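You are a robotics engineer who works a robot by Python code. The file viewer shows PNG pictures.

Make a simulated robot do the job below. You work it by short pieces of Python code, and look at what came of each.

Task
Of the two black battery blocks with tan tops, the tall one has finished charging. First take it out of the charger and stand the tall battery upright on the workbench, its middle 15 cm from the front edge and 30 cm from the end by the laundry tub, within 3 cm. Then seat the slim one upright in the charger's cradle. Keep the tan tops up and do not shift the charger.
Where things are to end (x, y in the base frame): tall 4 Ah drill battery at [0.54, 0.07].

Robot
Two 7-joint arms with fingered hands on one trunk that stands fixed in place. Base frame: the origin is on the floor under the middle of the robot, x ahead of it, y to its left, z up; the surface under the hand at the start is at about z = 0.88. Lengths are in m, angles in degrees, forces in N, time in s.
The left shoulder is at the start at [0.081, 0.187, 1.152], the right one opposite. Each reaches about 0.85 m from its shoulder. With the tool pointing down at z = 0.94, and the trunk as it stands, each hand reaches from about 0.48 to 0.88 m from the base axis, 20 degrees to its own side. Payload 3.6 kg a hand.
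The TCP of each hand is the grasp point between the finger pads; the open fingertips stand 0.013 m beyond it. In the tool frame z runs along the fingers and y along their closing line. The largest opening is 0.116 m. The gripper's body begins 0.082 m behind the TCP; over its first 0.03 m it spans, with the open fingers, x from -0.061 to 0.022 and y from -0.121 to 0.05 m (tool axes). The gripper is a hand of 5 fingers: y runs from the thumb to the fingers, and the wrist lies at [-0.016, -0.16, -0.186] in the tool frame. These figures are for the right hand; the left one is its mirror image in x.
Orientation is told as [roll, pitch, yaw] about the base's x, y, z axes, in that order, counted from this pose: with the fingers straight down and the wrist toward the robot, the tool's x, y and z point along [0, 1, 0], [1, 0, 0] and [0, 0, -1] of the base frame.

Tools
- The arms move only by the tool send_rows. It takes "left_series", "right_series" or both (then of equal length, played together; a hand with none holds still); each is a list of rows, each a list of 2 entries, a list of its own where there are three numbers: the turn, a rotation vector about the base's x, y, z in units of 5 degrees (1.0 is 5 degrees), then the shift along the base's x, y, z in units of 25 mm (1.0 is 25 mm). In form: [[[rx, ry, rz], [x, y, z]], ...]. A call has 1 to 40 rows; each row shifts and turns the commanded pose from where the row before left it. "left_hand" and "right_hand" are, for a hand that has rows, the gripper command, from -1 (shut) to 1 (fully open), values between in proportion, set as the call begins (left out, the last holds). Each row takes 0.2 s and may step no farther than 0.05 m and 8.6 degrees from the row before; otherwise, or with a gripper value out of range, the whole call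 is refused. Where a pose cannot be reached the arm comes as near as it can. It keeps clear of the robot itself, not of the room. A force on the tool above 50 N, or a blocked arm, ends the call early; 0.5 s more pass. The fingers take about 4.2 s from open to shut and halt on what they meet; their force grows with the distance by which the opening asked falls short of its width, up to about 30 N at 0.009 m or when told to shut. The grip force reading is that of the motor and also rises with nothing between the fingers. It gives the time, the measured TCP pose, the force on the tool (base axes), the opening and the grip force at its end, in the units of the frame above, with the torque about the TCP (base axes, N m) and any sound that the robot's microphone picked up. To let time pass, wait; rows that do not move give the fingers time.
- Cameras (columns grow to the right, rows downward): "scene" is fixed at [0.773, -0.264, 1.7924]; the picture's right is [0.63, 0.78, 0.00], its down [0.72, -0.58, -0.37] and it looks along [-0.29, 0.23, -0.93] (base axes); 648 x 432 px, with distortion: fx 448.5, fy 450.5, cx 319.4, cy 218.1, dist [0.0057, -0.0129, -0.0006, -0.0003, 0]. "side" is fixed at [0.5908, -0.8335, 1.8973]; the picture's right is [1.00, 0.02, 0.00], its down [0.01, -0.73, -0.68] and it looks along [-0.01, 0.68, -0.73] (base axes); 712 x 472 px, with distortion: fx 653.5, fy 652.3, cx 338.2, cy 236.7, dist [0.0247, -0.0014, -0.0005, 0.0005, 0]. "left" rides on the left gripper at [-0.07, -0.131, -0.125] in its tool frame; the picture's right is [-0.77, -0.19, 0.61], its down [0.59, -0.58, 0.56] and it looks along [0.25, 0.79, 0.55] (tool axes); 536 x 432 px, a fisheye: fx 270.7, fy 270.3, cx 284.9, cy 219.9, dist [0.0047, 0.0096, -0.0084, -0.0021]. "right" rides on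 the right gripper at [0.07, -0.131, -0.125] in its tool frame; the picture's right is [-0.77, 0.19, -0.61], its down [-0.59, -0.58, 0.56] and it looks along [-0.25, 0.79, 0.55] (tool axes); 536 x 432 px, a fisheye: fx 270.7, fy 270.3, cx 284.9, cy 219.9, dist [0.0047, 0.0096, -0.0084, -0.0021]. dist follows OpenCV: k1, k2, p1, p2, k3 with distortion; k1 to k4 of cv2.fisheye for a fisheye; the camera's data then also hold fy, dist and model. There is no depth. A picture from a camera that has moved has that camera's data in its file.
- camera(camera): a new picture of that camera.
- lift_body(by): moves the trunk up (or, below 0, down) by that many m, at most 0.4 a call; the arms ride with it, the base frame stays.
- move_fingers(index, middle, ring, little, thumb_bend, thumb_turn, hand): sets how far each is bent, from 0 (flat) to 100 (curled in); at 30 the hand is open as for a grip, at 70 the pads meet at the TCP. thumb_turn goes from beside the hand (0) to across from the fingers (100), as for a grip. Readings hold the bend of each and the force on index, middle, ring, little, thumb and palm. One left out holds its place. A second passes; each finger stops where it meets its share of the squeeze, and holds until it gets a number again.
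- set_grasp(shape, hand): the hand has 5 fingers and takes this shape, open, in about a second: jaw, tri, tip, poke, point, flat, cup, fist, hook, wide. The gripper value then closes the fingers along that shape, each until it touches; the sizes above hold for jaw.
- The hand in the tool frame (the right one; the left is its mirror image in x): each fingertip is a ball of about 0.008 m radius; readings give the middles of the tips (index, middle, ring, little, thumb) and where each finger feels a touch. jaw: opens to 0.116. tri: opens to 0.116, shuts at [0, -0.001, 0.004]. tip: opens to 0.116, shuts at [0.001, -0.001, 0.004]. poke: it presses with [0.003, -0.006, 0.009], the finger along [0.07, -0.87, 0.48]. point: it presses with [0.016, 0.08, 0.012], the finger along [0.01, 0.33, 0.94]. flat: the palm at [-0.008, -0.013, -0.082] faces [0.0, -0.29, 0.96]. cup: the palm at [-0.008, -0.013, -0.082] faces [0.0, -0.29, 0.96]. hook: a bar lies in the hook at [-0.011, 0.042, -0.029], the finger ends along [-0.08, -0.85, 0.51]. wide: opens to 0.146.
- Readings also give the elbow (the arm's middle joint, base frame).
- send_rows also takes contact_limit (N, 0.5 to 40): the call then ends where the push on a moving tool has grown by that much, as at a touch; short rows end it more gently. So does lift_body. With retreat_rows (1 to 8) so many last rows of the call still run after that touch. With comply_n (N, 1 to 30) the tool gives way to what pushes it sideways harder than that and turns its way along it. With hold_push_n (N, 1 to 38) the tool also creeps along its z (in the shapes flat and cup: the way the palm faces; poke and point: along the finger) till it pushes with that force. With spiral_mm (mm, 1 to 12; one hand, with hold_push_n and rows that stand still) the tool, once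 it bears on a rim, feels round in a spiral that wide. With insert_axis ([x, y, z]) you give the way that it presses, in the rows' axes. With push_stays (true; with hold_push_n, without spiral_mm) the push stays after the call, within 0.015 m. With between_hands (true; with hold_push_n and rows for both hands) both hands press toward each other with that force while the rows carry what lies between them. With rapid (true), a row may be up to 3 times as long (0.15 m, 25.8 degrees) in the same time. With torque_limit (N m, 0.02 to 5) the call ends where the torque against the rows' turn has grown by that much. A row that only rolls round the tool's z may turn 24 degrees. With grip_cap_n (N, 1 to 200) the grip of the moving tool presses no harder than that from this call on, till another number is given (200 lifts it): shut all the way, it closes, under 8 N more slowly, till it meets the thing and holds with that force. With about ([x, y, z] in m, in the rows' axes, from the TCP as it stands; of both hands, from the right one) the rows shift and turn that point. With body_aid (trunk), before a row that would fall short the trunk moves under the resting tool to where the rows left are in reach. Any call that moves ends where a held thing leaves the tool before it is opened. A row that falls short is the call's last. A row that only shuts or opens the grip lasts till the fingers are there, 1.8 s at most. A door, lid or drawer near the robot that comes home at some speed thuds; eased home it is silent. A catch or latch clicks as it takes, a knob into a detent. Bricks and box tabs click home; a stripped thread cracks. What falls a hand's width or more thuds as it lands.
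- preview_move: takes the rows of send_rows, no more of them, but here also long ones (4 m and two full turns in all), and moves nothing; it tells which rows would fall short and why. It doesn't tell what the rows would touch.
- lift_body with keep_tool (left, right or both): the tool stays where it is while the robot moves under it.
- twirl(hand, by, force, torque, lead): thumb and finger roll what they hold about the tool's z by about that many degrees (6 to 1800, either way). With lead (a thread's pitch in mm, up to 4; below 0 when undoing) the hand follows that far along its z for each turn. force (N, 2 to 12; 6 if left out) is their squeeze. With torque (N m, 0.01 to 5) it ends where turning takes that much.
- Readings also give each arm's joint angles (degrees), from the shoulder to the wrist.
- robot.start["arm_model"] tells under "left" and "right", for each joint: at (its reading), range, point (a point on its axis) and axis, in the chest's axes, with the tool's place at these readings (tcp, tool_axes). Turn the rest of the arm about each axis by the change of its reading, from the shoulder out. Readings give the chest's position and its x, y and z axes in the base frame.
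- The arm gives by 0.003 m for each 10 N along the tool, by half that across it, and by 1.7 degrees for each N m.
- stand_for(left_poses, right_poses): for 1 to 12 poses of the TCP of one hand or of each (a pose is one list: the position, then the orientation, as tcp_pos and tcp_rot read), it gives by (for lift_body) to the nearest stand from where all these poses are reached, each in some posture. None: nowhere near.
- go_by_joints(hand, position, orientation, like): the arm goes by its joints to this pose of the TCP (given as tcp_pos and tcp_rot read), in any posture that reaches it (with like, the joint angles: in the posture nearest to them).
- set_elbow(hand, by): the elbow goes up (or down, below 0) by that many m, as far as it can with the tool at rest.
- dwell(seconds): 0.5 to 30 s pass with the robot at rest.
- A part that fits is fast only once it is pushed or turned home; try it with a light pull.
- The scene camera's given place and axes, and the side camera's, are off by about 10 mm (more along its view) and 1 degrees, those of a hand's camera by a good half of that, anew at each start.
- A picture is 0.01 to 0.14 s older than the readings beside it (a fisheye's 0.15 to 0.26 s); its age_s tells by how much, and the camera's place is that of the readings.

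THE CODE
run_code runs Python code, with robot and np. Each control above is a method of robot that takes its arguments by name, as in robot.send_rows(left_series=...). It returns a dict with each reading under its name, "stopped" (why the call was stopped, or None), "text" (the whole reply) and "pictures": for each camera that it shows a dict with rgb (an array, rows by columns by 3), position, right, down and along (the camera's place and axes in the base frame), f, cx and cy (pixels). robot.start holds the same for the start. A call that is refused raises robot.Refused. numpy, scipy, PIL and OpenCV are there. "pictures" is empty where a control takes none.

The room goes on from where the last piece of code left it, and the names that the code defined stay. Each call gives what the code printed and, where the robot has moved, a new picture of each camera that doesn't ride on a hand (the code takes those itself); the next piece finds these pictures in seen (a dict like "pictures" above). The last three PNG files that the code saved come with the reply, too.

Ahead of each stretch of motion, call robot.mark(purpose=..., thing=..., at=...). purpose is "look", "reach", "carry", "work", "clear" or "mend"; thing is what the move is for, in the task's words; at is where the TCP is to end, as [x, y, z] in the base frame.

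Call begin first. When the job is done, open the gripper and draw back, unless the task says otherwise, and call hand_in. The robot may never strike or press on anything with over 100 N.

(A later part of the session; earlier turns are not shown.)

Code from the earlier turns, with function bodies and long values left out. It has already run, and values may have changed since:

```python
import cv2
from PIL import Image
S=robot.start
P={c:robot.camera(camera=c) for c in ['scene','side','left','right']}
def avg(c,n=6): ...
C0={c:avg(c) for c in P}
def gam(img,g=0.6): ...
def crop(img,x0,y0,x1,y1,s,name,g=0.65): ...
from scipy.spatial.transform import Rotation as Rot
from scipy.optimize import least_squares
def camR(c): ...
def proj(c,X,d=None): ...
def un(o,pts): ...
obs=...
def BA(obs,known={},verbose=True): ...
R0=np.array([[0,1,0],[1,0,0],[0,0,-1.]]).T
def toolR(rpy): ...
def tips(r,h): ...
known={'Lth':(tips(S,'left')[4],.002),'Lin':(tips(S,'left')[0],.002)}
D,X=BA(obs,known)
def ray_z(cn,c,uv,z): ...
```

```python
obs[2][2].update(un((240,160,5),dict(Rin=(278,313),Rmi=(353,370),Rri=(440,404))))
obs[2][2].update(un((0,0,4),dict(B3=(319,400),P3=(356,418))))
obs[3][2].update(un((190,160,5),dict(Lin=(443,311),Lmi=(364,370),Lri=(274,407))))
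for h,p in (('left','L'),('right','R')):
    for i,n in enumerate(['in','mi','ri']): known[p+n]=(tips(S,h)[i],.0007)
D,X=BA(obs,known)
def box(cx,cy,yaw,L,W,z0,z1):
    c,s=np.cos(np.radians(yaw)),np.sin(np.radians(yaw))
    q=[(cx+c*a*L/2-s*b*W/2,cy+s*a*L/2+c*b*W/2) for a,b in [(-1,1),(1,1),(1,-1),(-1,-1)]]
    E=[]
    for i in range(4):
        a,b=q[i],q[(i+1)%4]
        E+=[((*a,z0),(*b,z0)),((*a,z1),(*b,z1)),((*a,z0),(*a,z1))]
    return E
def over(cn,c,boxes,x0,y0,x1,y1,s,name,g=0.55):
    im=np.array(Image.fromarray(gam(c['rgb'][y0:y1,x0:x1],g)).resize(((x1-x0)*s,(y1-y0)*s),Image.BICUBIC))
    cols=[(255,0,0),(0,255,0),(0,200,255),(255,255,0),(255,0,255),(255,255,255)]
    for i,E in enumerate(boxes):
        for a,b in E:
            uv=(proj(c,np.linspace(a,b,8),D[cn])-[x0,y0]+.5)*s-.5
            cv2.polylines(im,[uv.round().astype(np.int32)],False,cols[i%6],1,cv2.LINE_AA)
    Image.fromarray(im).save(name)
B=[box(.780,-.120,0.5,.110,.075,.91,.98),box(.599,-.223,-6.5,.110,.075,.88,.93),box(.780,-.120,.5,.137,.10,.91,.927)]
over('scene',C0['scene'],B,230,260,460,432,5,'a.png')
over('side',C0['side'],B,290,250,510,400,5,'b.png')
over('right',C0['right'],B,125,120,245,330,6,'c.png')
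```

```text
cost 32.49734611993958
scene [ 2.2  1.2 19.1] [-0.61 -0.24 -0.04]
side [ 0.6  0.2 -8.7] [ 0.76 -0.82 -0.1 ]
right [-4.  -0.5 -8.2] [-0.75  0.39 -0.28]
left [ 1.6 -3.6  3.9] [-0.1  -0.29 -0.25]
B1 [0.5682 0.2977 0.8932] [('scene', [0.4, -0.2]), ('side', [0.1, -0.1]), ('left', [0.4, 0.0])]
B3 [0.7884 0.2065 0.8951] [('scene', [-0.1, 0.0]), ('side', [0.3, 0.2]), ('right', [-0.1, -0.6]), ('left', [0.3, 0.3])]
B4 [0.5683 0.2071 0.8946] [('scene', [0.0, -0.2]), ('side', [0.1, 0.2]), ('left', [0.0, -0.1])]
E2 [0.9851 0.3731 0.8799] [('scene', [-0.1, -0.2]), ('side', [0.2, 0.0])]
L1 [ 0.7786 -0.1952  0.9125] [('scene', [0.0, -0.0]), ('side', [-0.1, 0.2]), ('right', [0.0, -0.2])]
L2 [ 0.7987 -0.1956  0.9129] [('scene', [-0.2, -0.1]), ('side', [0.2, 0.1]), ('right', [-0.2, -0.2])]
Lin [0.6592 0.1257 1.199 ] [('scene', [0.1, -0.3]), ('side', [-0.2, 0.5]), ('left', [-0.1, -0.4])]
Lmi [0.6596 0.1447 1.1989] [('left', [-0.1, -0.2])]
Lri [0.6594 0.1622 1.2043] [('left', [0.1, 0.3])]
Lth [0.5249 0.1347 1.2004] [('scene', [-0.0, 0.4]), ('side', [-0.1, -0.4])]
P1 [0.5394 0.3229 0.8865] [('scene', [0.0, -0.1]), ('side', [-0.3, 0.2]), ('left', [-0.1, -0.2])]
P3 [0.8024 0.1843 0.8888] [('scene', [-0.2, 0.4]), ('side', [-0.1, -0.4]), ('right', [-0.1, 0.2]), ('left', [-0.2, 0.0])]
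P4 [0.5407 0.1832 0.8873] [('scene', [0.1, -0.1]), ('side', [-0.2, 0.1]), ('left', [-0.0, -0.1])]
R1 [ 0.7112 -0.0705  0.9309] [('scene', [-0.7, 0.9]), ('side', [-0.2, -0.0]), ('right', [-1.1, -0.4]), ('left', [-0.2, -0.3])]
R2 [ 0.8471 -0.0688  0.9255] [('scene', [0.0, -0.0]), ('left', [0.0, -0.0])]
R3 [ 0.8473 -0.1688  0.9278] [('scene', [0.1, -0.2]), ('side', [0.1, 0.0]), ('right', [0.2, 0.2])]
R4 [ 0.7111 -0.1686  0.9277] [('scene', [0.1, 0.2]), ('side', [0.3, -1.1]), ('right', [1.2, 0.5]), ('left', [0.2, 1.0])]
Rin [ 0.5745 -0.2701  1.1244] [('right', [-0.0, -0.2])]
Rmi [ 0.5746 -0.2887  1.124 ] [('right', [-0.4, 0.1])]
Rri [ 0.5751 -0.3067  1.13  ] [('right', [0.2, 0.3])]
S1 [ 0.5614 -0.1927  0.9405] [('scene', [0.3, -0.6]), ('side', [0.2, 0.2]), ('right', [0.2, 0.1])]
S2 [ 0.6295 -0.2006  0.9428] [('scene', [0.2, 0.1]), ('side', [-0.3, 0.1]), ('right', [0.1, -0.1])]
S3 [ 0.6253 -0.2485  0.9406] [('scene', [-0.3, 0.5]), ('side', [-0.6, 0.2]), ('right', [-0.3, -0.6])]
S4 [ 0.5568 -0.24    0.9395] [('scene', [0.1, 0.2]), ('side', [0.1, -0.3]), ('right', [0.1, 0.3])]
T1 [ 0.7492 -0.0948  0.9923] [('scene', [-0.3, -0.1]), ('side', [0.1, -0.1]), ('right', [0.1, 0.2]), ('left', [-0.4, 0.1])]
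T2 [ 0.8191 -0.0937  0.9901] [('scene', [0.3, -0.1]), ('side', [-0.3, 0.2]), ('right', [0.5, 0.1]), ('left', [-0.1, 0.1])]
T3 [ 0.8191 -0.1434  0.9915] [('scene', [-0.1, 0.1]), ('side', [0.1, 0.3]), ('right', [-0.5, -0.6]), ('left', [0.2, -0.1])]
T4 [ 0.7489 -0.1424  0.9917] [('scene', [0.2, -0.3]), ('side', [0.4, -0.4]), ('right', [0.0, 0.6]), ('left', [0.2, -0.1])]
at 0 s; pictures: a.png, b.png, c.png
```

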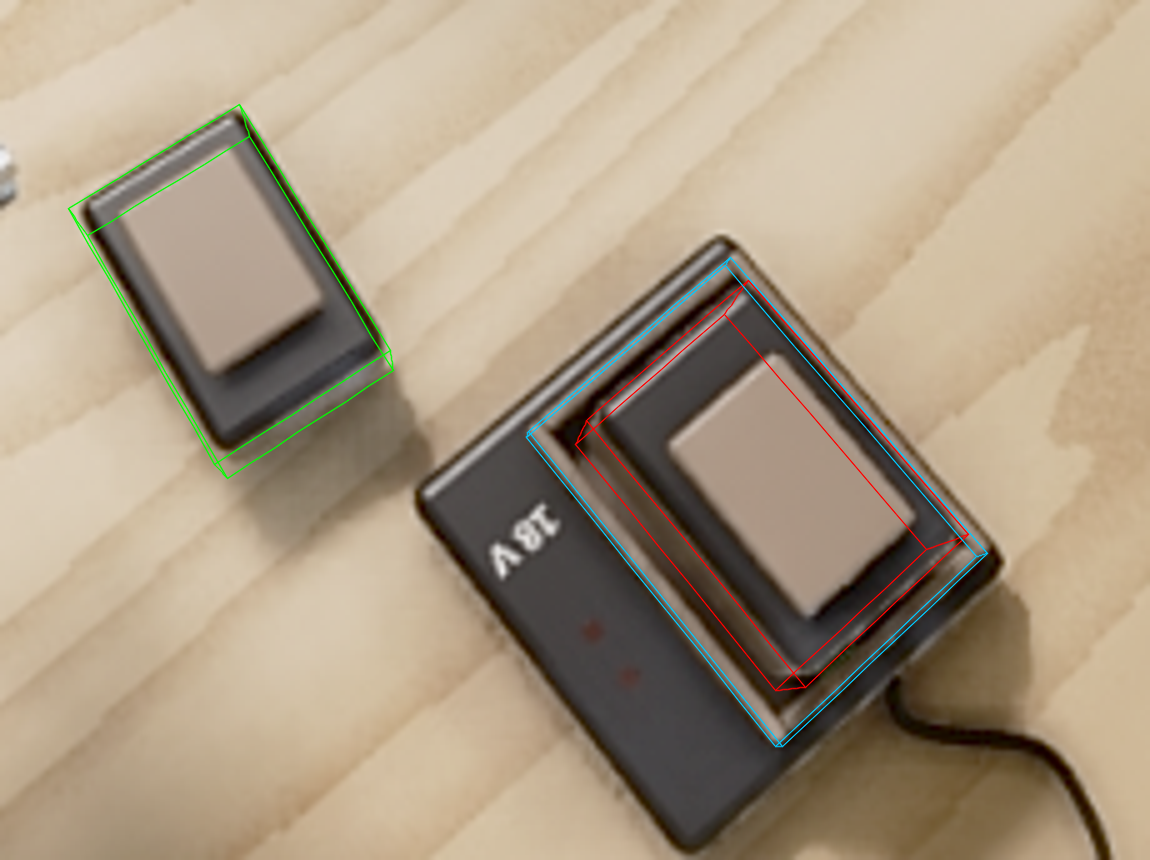

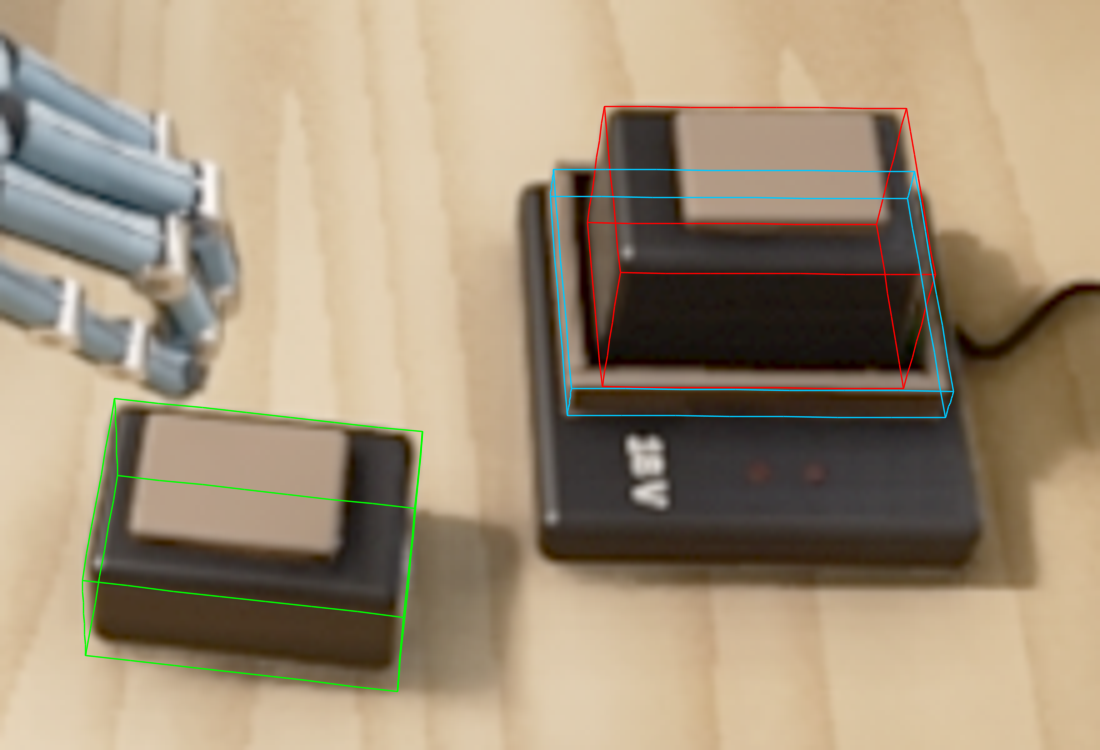

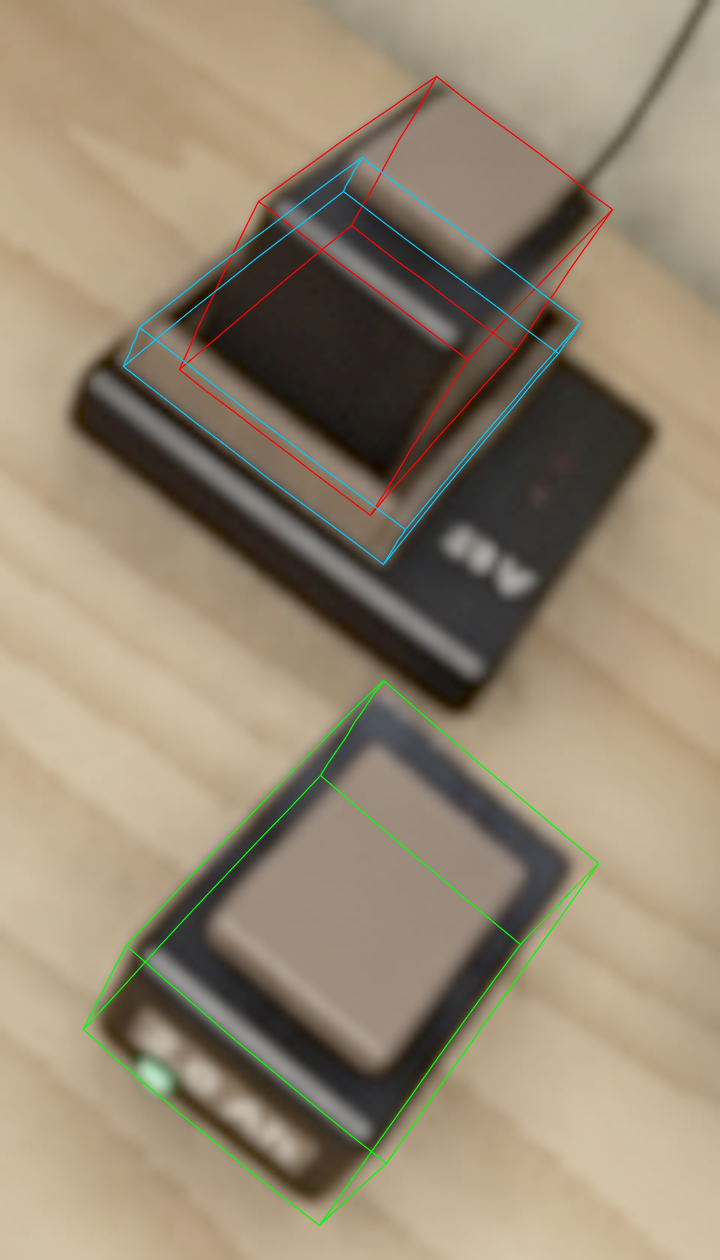

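```python
def rpy(yaw,tilt=0,roll=0):  # tilt about base y (negative: fingers point forward), roll about base x
    return (Rot.from_euler('x',roll,degrees=True)*Rot.from_euler('y',tilt,degrees=True)*Rot.from_euler('z',yaw,degrees=True)).as_euler('xyz',degrees=True).round(2).tolist()
for yaw,tilt in [(0,0),(90,0),(90,-15),(90,-25),(90,-35),(90,-45)]:
    o=rpy(yaw,tilt)
    for nm,ps in [('charger',[[.779,-.119,.945]+o,[.779,-.119,1.03]+o]),('goal',[[.54,.07,.925]+o]),('slim',[[.5985,-.221,.915]+o])]:
        try: r=robot.stand_for(right_poses=ps); print(yaw,tilt,nm,r['text'])
        except Exception as e: print(yaw,tilt,nm,'ERR',e)
```

```text
0 0 charger by: -0.1
0 0 goal by: 0.0
0 0 slim by: 0.0
90 0 charger by: None
90 0 goal by: -0.1
90 0 slim by: -0.2
90 -15 charger by: None
90 -15 goal by: 0.0
90 -15 slim by: -0.2
90 -25 charger by: None
90 -25 goal by: 0.0
90 -25 slim by: -0.1
90 -35 charger by: None
90 -35 goal by: 0.0
90 -35 slim by: 0.0
90 -45 charger by: None
90 -45 goal by: 0.0
90 -45 slim by: 0.0
at 0 s; pictures: scene, side
```

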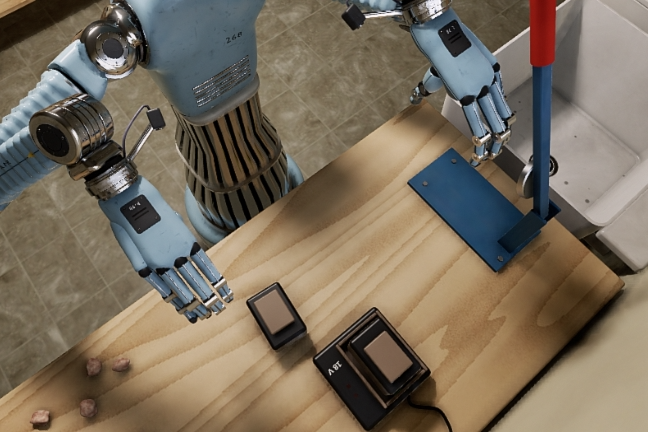

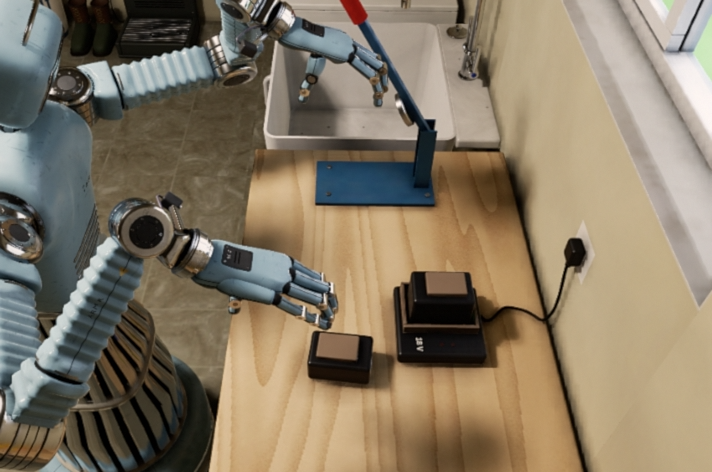

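```python
def rows_between(p0,R0_,p1,R1_,n):
    dv=(R1_*R0_.inv()).as_rotvec(degrees=True)/5/n; dp=(np.array(p1)-np.array(p0))/.025/n
    return [[dv.tolist(),dp.tolist()] for _ in range(n)]
E=lambda o:Rot.from_euler('xyz',o,degrees=True)
p0=S['right_tcp_pos']; r0=E(S['right_tcp_rot'])
for tilt in [10,5,0,-5,-10,-15]:
    R1=E([0,tilt,0])
    rows=rows_between(p0,r0,[.779,-.119,1.04],R1,8)+rows_between([.779,-.119,1.04],R1,[.779,-.119,.945],R1,4)
    r=robot.preview_move(right_series=rows); print(tilt,r['text'])
print(r.keys())
for yaw,tilt,roll in [(90,-55,0),(90,-65,0),(90,-45,-15),(90,-35,-20),(60,0,0),(45,0,0)]:
    o=rpy(yaw,tilt,roll); print(yaw,tilt,roll,robot.stand_for(right_poses=[[.779,-.119,.95]+o,[.779,-.119,1.0]+o])['text'])
```

```text
10 every row is in reach
right fingertips at the last pose, as now bent (base frame): [[0.843, -0.109, 0.931], [0.843, -0.128, 0.931], [0.844, -0.146, 0.935], [0.847, -0.162, 0.955], [0.712, -0.118, 0.954]]
5 every row is in reach
right fingertips at the last pose, as now bent (base frame): [[0.844, -0.109, 0.936], [0.844, -0.128, 0.936], [0.845, -0.146, 0.941], [0.846, -0.162, 0.961], [0.712, -0.118, 0.949]]
0 every row is in reach
right fingertips at the last pose, as now bent (base frame): [[0.845, -0.109, 0.942], [0.845, -0.128, 0.942], [0.845, -0.146, 0.947], [0.845, -0.162, 0.967], [0.712, -0.118, 0.943]]
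-5 every row is in reach
right fingertips at the last pose, as now bent (base frame): [[0.845, -0.109, 0.948], [0.845, -0.128, 0.948], [0.845, -0.146, 0.953], [0.843, -0.162, 0.973], [0.713, -0.118, 0.937]]
-10 every row is in reach
right fingertips at the last pose, as now bent (base frame): [[0.845, -0.109, 0.953], [0.845, -0.128, 0.953], [0.844, -0.146, 0.958], [0.84, -0.162, 0.978], [0.714, -0.118, 0.931]]
-15 every row is in reach
right fingertips at the last pose, as now bent (base frame): [[0.844, -0.109, 0.959], [0.844, -0.128, 0.959], [0.843, -0.146, 0.964], [0.837, -0.162, 0.983], [0.715, -0.118, 0.925]]
dict_keys(['stopped', 'text', 'every row is in reach', 'right fingertips at the last pose, as now bent (base frame)', 'pictures'])
90 -55 0 by: -0.2
90 -65 0 by: -0.2
90 -45 -15 by: -0.2
90 -35 -20 by: None
60 0 0 by: None
45 0 0 by: None
at 0 s; pictures: scene, side
```

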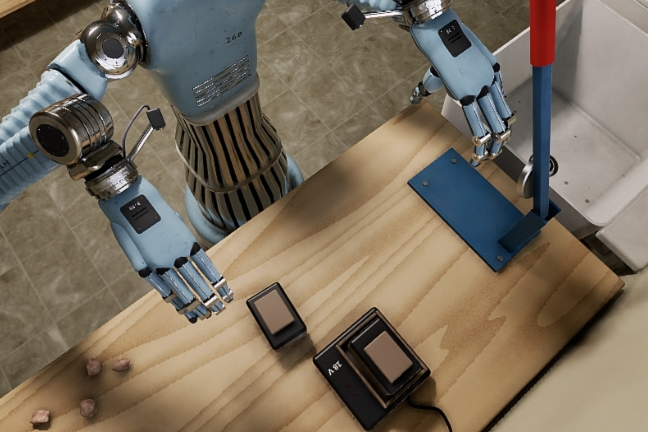

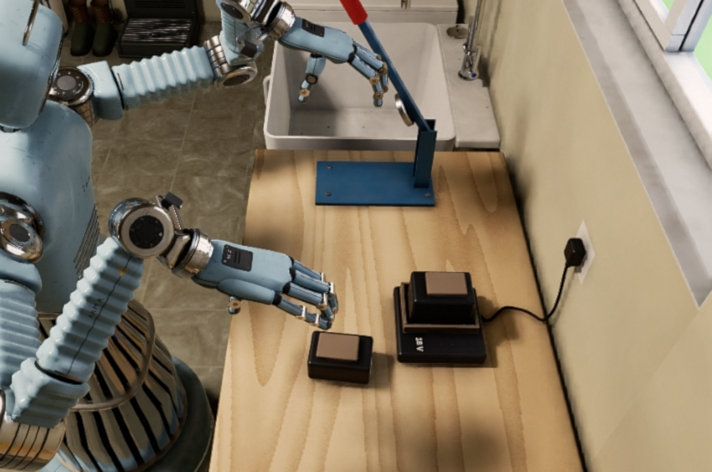

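```python
from scipy.interpolate import BSpline
def path_rows(pts,R_0,R_1,step=0.03,n=None,rot_span=(0,1)):
    pts=np.array(pts,float); k=min(len(pts)-1,2)
    t=np.r_[np.zeros(k),np.linspace(0,1,len(pts)-k+1),np.ones(k)]
    Q=BSpline(t,pts,k)(np.linspace(0,1,400)); s=np.r_[0,np.cumsum(np.linalg.norm(np.diff(Q,axis=0),axis=1))]
    if n is None: n=max(3,int(np.ceil(s[-1]*1.5/step)))
    u=np.linspace(0,1,n+1); u=3*u**2-2*u**3
    Pn=np.c_[[np.interp(u*s[-1],s,Q[:,i]) for i in range(3)]].T
    w=np.clip((u-rot_span[0])/(rot_span[1]-rot_span[0]),0,1)
    dv=(R_1*R_0.inv()).as_rotvec(degrees=True)/5
    return [[(dv*(w[i+1]-w[i])).tolist(),((Pn[i+1]-Pn[i])/.025).tolist()] for i in range(n)]
def show(r):
    print('stopped:',r['stopped'],'t',r.get('time_s'))
    for k in r:
        if (k.startswith('right') or k in('chest position',) or 'sound' in k or 'heard' in k): print(' ',k,r[k])
I=E([0,0,0])
way=[(p0,r0),([.779,-.116,1.03],I),([.779,-.116,.96],I),([.779,-.116,1.02],I),([.54,.073,.99],I),([.54,.073,.93],I),([.54,.073,1.01],I),([.5985,-.218,.99],E([0,0,-6.5])),([.5985,-.218,.912],E([0,0,-6.5])),([.5985,-.218,1.0],E([0,0,-6.5])),([.779,-.116,1.0],I),([.779,-.116,.94],I)]
rows=sum([rows_between(*way[i],*way[i+1],3) for i in range(len(way)-1)],[])
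pv=robot.preview_move(right_series=rows); print(pv['text'])
if 'every row is in reach' in pv['text']:
    robot.mark(purpose='reach',thing='tall battery',at=[.779,-.116,.96])
    r=robot.set_grasp(shape='wide',hand='right'); print(r['right_fingertips'])
    r=robot.send_rows(right_series=path_rows([p0,[.72,-.15,1.09],[.779,-.116,1.025]],r0,E([0,0,.3]),step=.045)); print(r['text'])
    C1={c:avg(c,3) for c in ['right','side','scene']}
    B=[box(.779,-.1187,0.3,.108,.072,.91,.98),box(.5985,-.221,-6.5,.108,.072,.88,.93),box(.779,-.1187,.3,.136,.10,.91,.928)]
    over('right',C1['right'],B,130,130,450,432,3,'a.png')
    over('side',C1['side'],B,330,170,550,380,5,'b.png')
```

```text
every row is in reach
right fingertips at the last pose, as now bent (base frame): [[0.845, -0.107, 0.937], [0.845, -0.126, 0.937], [0.845, -0.144, 0.942], [0.845, -0.16, 0.962], [0.712, -0.116, 0.938]]
[[0.0085, 0.0798, -0.0039], [-0.0096, 0.0797, -0.0045], [-0.028, 0.0809, -0.0088], [-0.0437, 0.074, -0.027], [-0.0005, -0.0793, -0.0031]]
time_s: 3.9
left_tcp_pos: [0.5934, 0.1339, 1.2044]
left_tcp_rot: [0.1, 0.1, 0.1]
left_wrist_force: [0.4, -0.2, 0.0]
left_moment: [-0.01, -0.01, 0.0]
left_grip_width: 0.116
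left_grasp_force: 0.0
left_shape: jaw
left_bend: [30.0, 30.0, 30.0, 30.0, 30.0, 98.0]
left_finger forces: [0.1, 0.1, 0.1, 0.0, 0.1, 0.1]
left_fingertips: [[-0.0092, 0.0662, 0.0049], [0.01, 0.0666, 0.0051], [0.0277, 0.066, 0.0003], [0.044, 0.0657, -0.0199], [0.0002, -0.067, 0.0036]]
left_joint angles: [86.0, 44.6, -17.3, 100.9, 47.0, -115.1, 42.1]
left_elbow: [0.3661, 0.3147, 1.1624]
right_tcp_pos: [0.7797, -0.1151, 1.0267]
right_tcp_rot: [0.0, 0.2, 0.1]
right_wrist_force: [-0.4, -0.2, -0.4]
right_moment: [-0.03, -0.02, 0.01]
right_grip_width: 0.1422
right_grasp_force: 0.1
right_shape: wide
right_bend: [22.0, 23.0, 22.0, 16.0, 38.0, 97.0]
right_finger forces: [0.0, 0.0, 0.0, 0.1, 0.0, 0.0]
right_fingertips: [[0.0095, 0.0812, -0.0046], [-0.0103, 0.0807, -0.0048], [-0.0274, 0.0823, -0.0093], [-0.0448, 0.078, -0.0321], [-0.0005, -0.0793, -0.0031]]
right_joint angles: [82.7, 35.4, -39.3, 61.9, 40.2, -71.3, 34.9]
right_elbow: [0.3838, -0.2699, 1.119]
right joints allow a turn about the tool's z of: [40.0, -40.0]
trunk travel left (down, up): [-0.332, 0.431]
chest position: [0.0401, -0.0004, 1.1389]
chest axes: [[0.9914, -0.0001, -0.1312], [0.0001, 1.0, 0.0], [0.1312, 0.0, 0.9914]]
at 4 s; pictures: scene, side, a.png, b.png
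```

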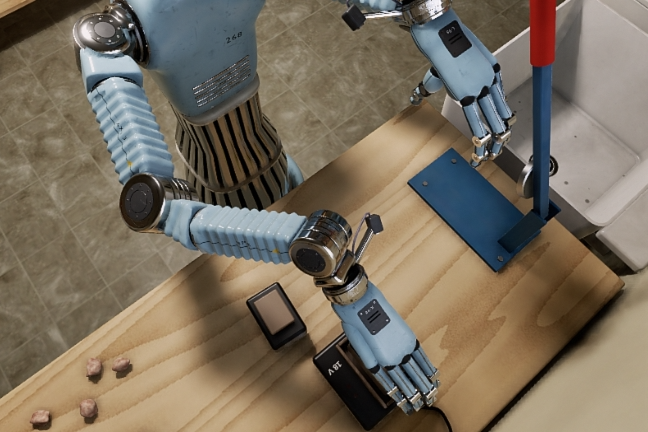

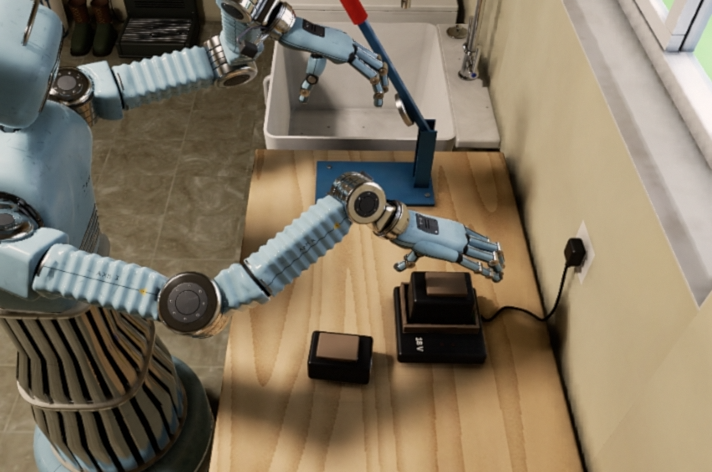

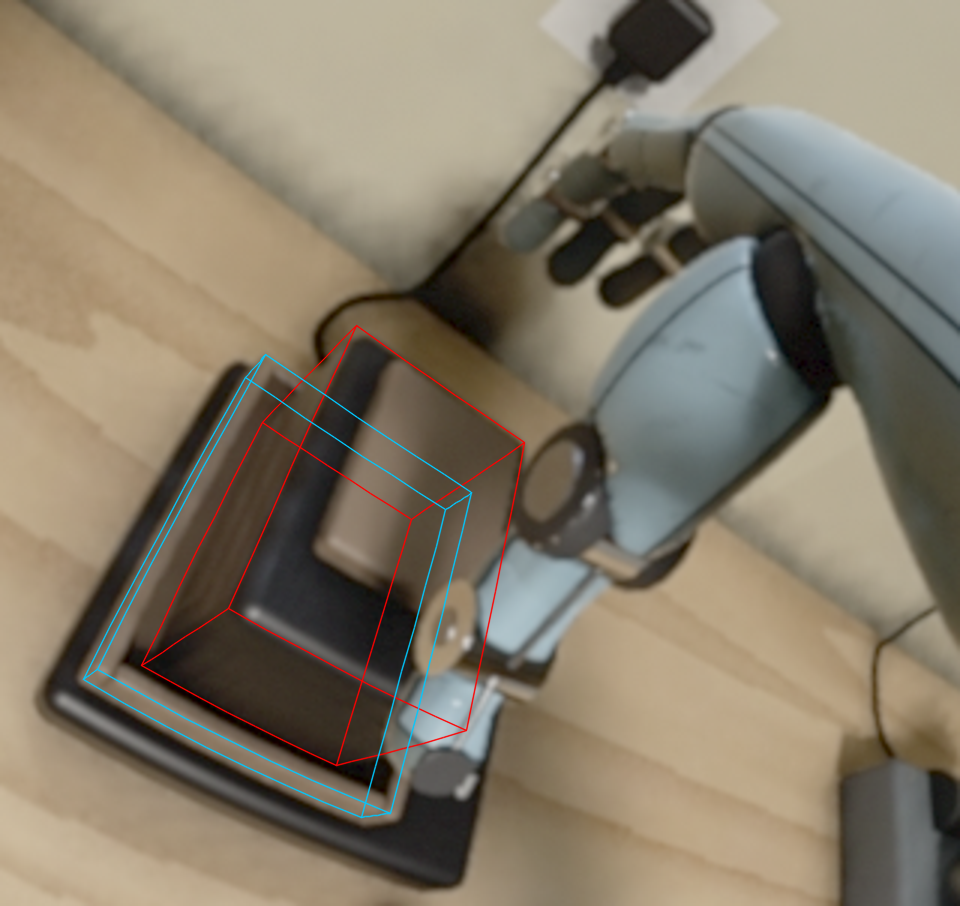

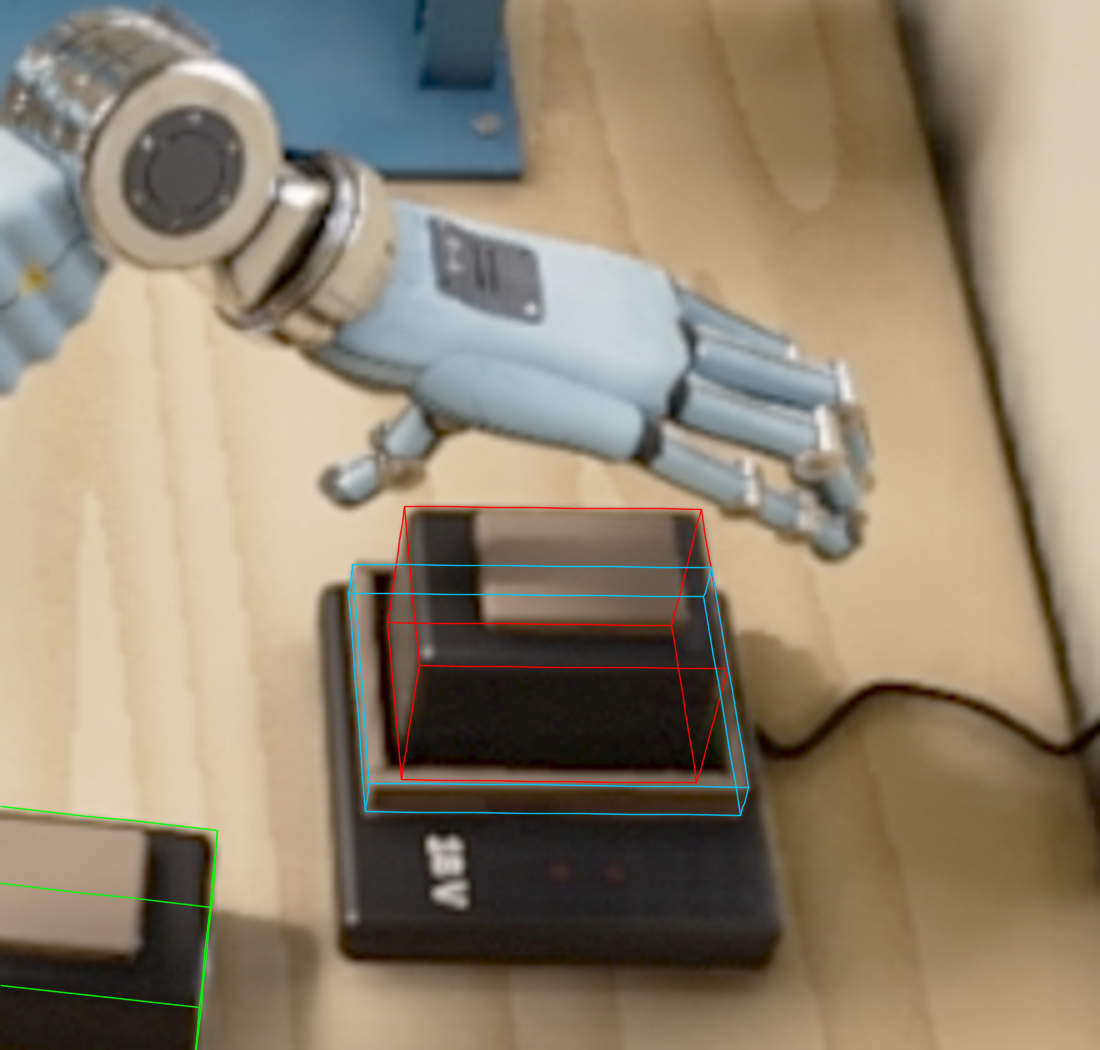

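```python
r1=r
def tool_pt(r,cn,c,uv,xt,h='right'):
    Rm=toolR(r[h+'_tcp_rot']); p=np.array(r[h+'_tcp_pos'])
    return least_squares(lambda q:proj(c,p+Rm@[xt,q[0],q[1]],D[cn])[0]-uv,[-.05,-.02]).x.round(4)
def tri(lst):
    s=least_squares(lambda p:np.concatenate([proj(c,p,D[cn])[0]-uv for cn,c,uv in lst]),[.75,-.1,.95]); return s.x,s.fun.round(1)
a=un((330,170,5),dict(tip=(345,485),ip=(395,455)))
b=un((130,130,3),dict(tip=(440,760),ip=(490,655),ipd=(446,626),mcp=(600,515),mcpd=(552,483)))
for k in a: 
    p,f=tri([('side',C1['side'],a[k]),('right',C1['right'],b[k])]); print(k,((p-r['right_tcp_pos'])@toolR(r['right_tcp_rot'])).round(4),f, tool_pt(r,'side',C1['side'],a[k],0))
for k,x in dict(tip=0,ip=0,ipd=.011,mcp=0,mcpd=.014).items(): print('wide',k,tool_pt(r,'right',C1['right'],b[k],x))
b0=un((240,160,5),dict(ipd=(198,900),mcpd=(368,650),dip=(328,205),pip=(442,100)))
for k,x in dict(ipd=.011,mcpd=.014,dip=.019,pip=.02).items(): print('jaw',k,tool_pt(S,'right',C0['right'],b0[k],x))
l0=un((240,40,4),dict(tip=(252,235),ipd=(258,209),mcpd=(288,155),itip=(552,250),dip=(553,220),pip=(537,160)))
for k,x in dict(tip=0,ipd=-.011,mcpd=-.014,itip=-.009,dip=-.019,pip=-.02).items(): print('leftjaw',k,tool_pt(S,'side',C0['side'],l0[k],x,'left'))
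crop(C1['right']['rgb'],230,160,420,420,4,'a.png',0.7)
crop(C0['side']['rgb'],270,10,400,120,9,'b.png',0.8)
```

```text
tip [-0.0021 -0.0863 -0.0038] [-2.3  0.8  0.2 -0.8] [-0.0821 -0.0035]
ip [ 0.0008 -0.0687 -0.0168] [-1.6  0.8  0.1 -0.6] [-0.0663 -0.02  ]
wide tip [-0.0882 -0.0071]
wide ip [-0.0683 -0.0157]
wide ipd [-0.0678 -0.0165]
wide mcp [-0.0478 -0.0414]
wide mcpd [-0.051  -0.0445]
jaw ipd [-0.0679 -0.0197]
jaw mcpd [-0.0491 -0.0459]
jaw dip [ 0.0588 -0.0238]
jaw pip [ 0.0541 -0.0539]
leftjaw tip [-0.0682  0.0044]
leftjaw ipd [-0.0644 -0.0174]
leftjaw mcpd [-0.0505 -0.0476]
leftjaw itip [0.0662 0.004 ]
leftjaw dip [ 0.0651 -0.0192]
leftjaw pip [ 0.0565 -0.0507]
at 4 s; pictures: a.png, b.png
```

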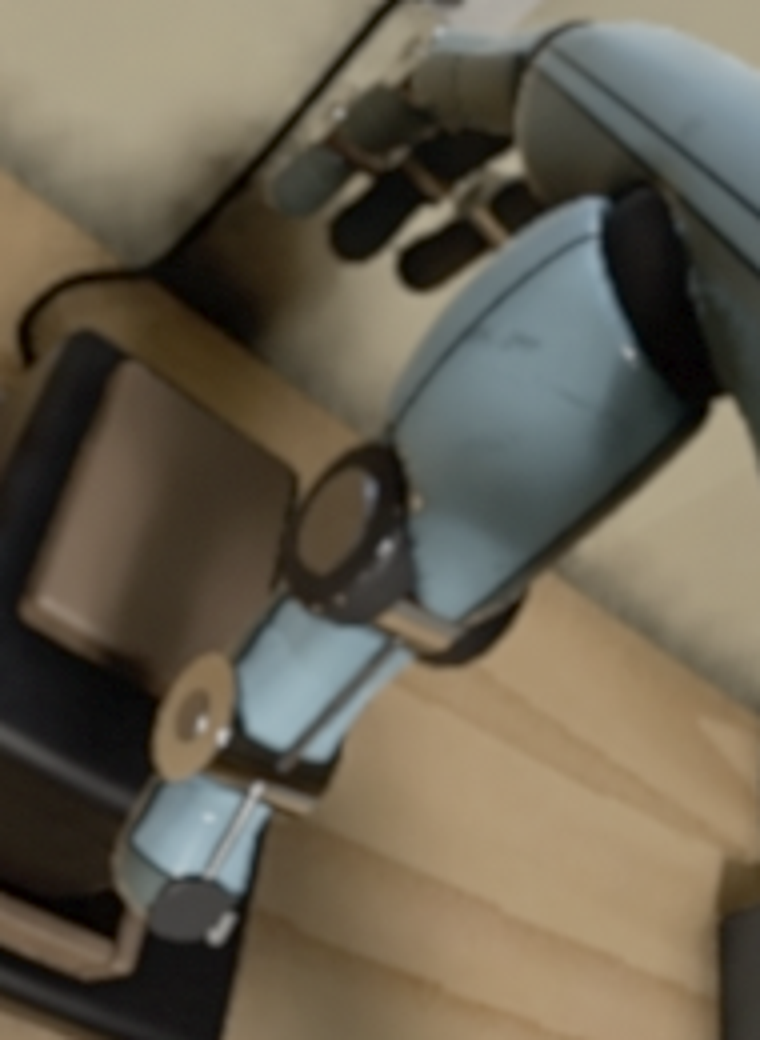

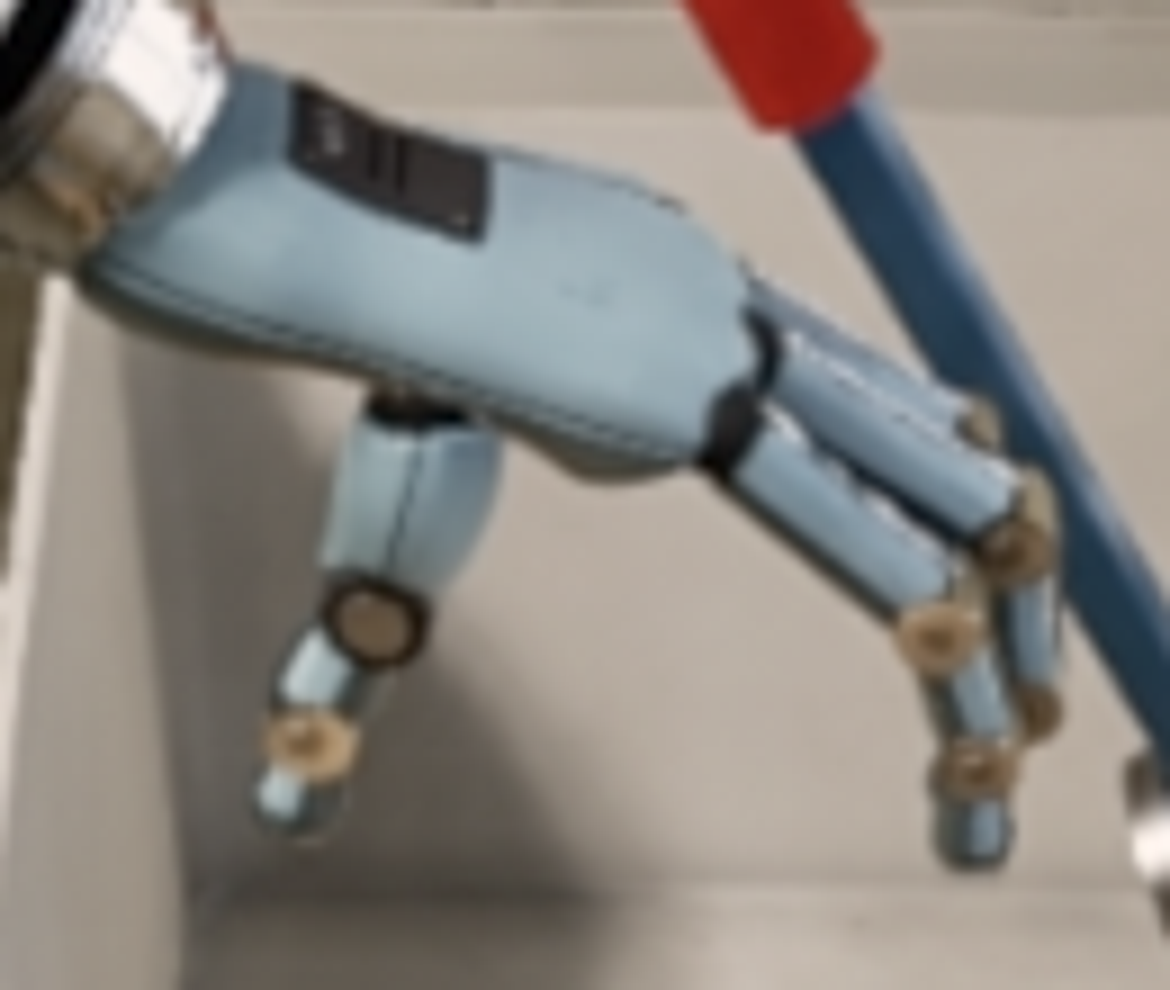

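```python
cmdp=np.array([.779,-.116,1.025]); cmdR=E([0,0,.3])
def go(pts,R1=None,step=.04,n=None,rot_span=(0,1),**kw):
    global cmdp,cmdR
    R1=cmdR if R1 is None else R1
    rows=path_rows([cmdp]+list(pts),cmdR,R1,step=step,n=n,rot_span=rot_span)
    r=robot.send_rows(right_series=rows,**kw)
    if r['stopped']: cmdp=np.array(r['right_tcp_pos']); cmdR=E(r['right_tcp_rot'])
    else: cmdp=np.array(pts[-1],float); cmdR=R1
    return r
Z=[[0,0,0],[0,0,0]]
robot.mark(purpose='reach',thing='tall battery',at=[.777,-.116,.964])
r=go([[.777,-.116,.964]],n=6); show(r)
if not r['stopped'] and np.linalg.norm(r['right_wrist_force'])<3 and max(r['right_finger forces'])<1:
    r=robot.send_rows(right_series=[Z],right_hand=0.22); show(r)
C2={c:avg(c,2) for c in ['right','side']}
over('right',C2['right'],B,130,130,450,432,3,'a.png')
over('side',C2['side'],B,330,170,550,380,5,'b.png')
```

```text
stopped: None t 5.5
  right_tcp_pos [0.7767, -0.1165, 0.9655]
  right_tcp_rot [0.0, 0.2, 0.1]
  right_wrist_force [-0.6, 0.3, -0.7]
  right_moment [0.01, 0.0, -0.01]
  right_grip_width 0.1422
  right_grasp_force 0.0
  right_shape wide
  right_bend [22.0, 23.0, 22.0, 16.0, 38.0, 97.0]
  right_finger forces [0.0, 0.0, 0.0, 0.1, 0.4, 0.0]
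  right_fingertips [[0.0095, 0.0812, -0.0046], [-0.0103, 0.0807, -0.0048], [-0.0274, 0.0823, -0.0093], [-0.0448, 0.078, -0.0321], [-0.0005, -0.0793, -0.0031]]
  right_touch [None, None, None, None, [0.0033, -0.0533, -0.0195]]
  right_joint angles [76.3, 34.5, -40.2, 64.0, 36.5, -66.8, 37.5]
  right_elbow [0.3735, -0.2737, 1.0846]
  right joints allow a turn about the tool's z of [40.0, -40.0]
  chest position [0.0401, -0.0003, 1.1389]
stopped: None t 6.8
  right_tcp_pos [0.7775, -0.1146, 0.9661]
  right_tcp_rot [0.0, -0.3, 0.1]
  right_wrist_force [1.4, 0.2, 0.4]
  right_mean force [-0.87, 0.04, 1.02]
  right_moment [-0.05, -0.21, -0.05]
  right_grip_width 0.1049
  right_grasp_force 29.8
  right_shape wide
  right_bend [32.0, 32.0, 32.0, 33.0, 30.0, 98.0]
  right_finger forces [17.9, 9.7, 3.7, 1.1, 30.3, 0.1]
  right_fingertips [[0.0084, 0.0635, 0.0048], [-0.0101, 0.0624, 0.005], [-0.028, 0.0628, -0.0006], [-0.0442, 0.0637, -0.0175], [0.0004, -0.0612, 0.0058]]
  right_touch [[0.0085, 0.0583, 0.0056], [-0.0106, 0.058, 0.0036], [-0.0274, 0.0578, -0.001], [-0.0418, 0.0587, -0.0182], [0.002, -0.0514, -0.0175]]
  right_joint angles [76.1, 34.6, -40.2, 64.4, 36.2, -66.7, 37.8]
  right_elbow [0.3753, -0.2763, 1.0827]
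  right joints allow a turn about the tool's z of [40.0, -40.0]
  chest position [0.0398, -0.0003, 1.1389]
at 7 s; pictures: scene, side, a.png, b.png
```

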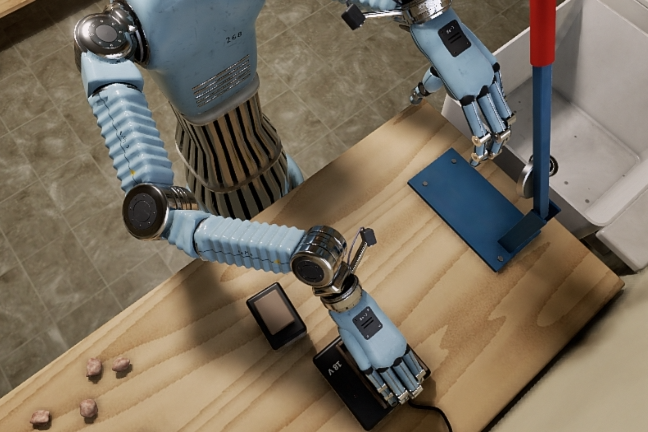

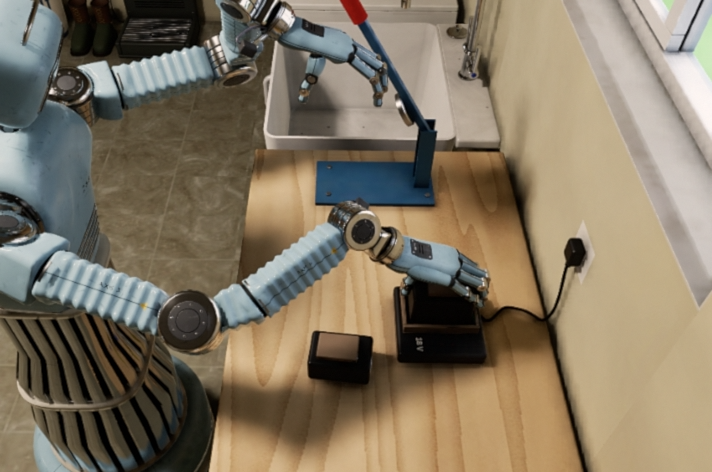

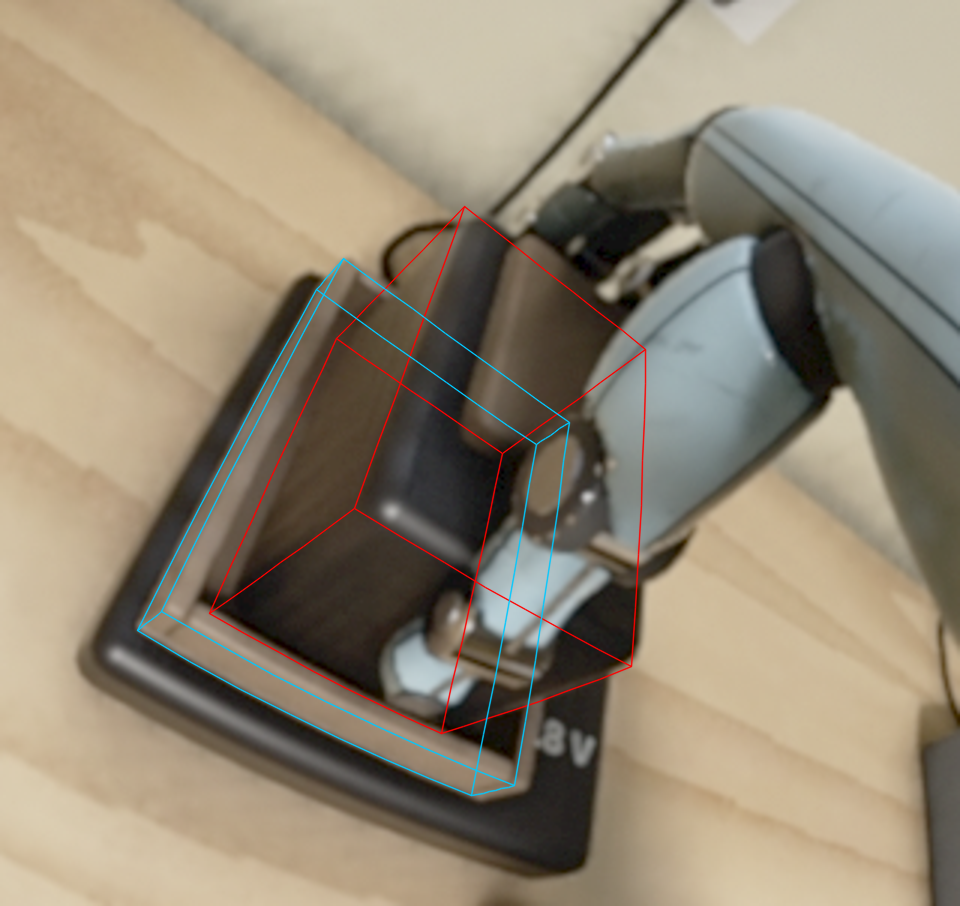

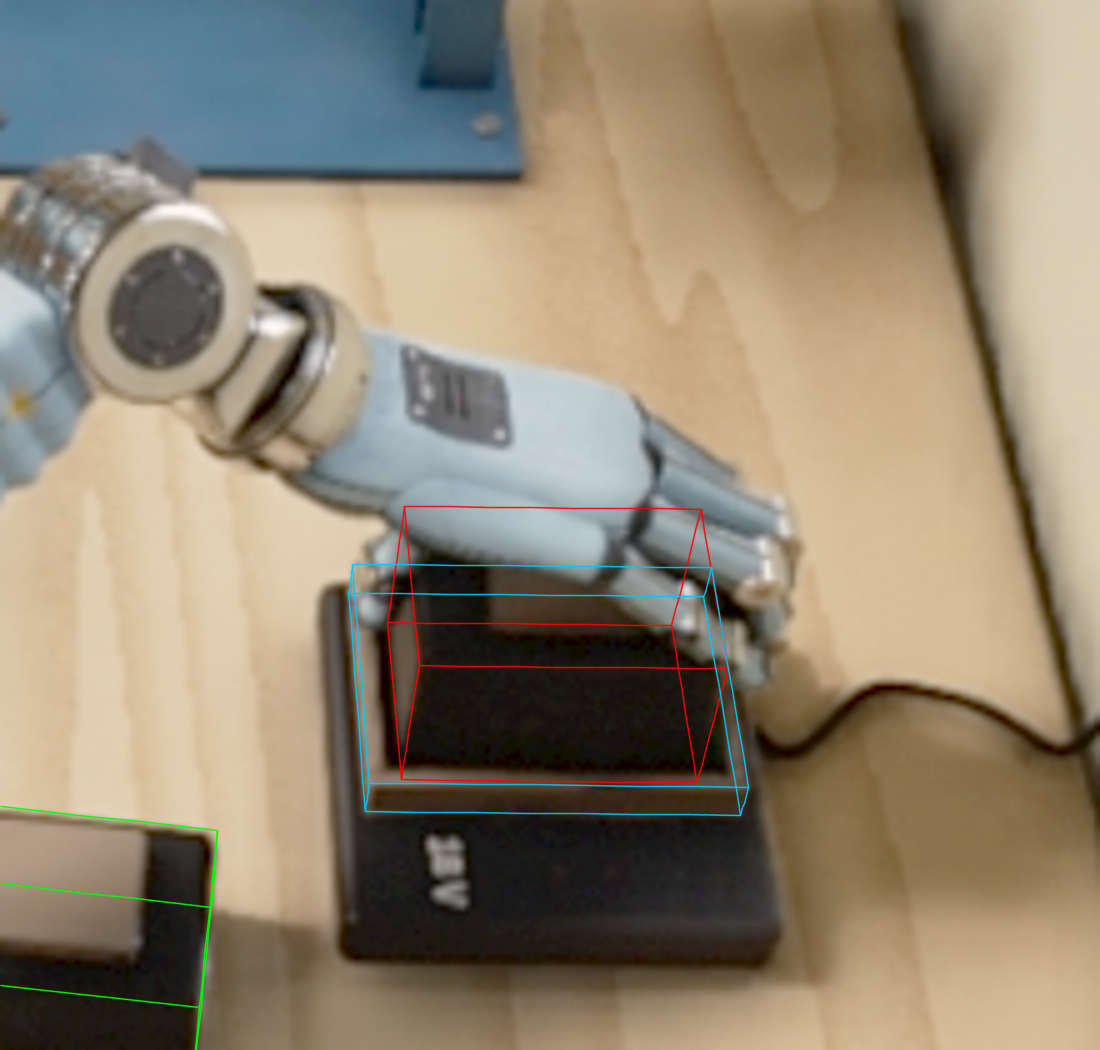

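```python
r2=r
robot.mark(purpose='carry',thing='tall battery',at=[.538,.073,.935])
r=go([[.777,-.116,1.012]],n=6); show(r); r3=r
C3={c:avg(c,2) for c in ['right','side']}
B3=[box(.779,-.1187,0.3,.108,.072,.91+.046,.982+.046),B[1],B[2]]
over('right',C3['right'],B3,130,130,450,432,3,'a.png')
over('side',C3['side'],B3,330,170,550,380,5,'b.png')
```

```text
stopped: None t 9.0
  right_tcp_pos [0.7763, -0.1152, 1.0142]
  right_tcp_rot [0.1, 0.2, 0.0]
  right_wrist_force [-0.5, 0.0, -7.1]
  right_moment [0.03, 0.0, 0.03]
  right_grip_width 0.1059
  right_grasp_force 30.3
  right_shape wide
  right_bend [34.0, 34.0, 34.0, 35.0, 33.0, 99.0]
  right_finger forces [17.2, 10.6, 4.6, 0.6, 32.9, 0.0]
  right_fingertips [[0.0091, 0.0599, 0.0056], [-0.0092, 0.0599, 0.0038], [-0.027, 0.0608, 0.0007], [-0.0438, 0.0637, -0.017], [-0.0015, -0.0603, 0.004]]
  right_touch [[0.0087, 0.0548, 0.0053], [-0.0098, 0.0554, 0.0042], [-0.0277, 0.0553, -0.0003], [-0.0418, 0.0558, -0.018], [0.0015, -0.055, -0.0193]]
  right_joint angles [81.3, 36.0, -40.2, 63.8, 40.0, -70.7, 36.4]
  right_elbow [0.3799, -0.2746, 1.112]
  right joints allow a turn about the tool's z of [40.0, -40.0]
  chest position [0.0398, -0.0008, 1.1394]
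at 9 s; pictures: scene, side, a.png, b.png
```

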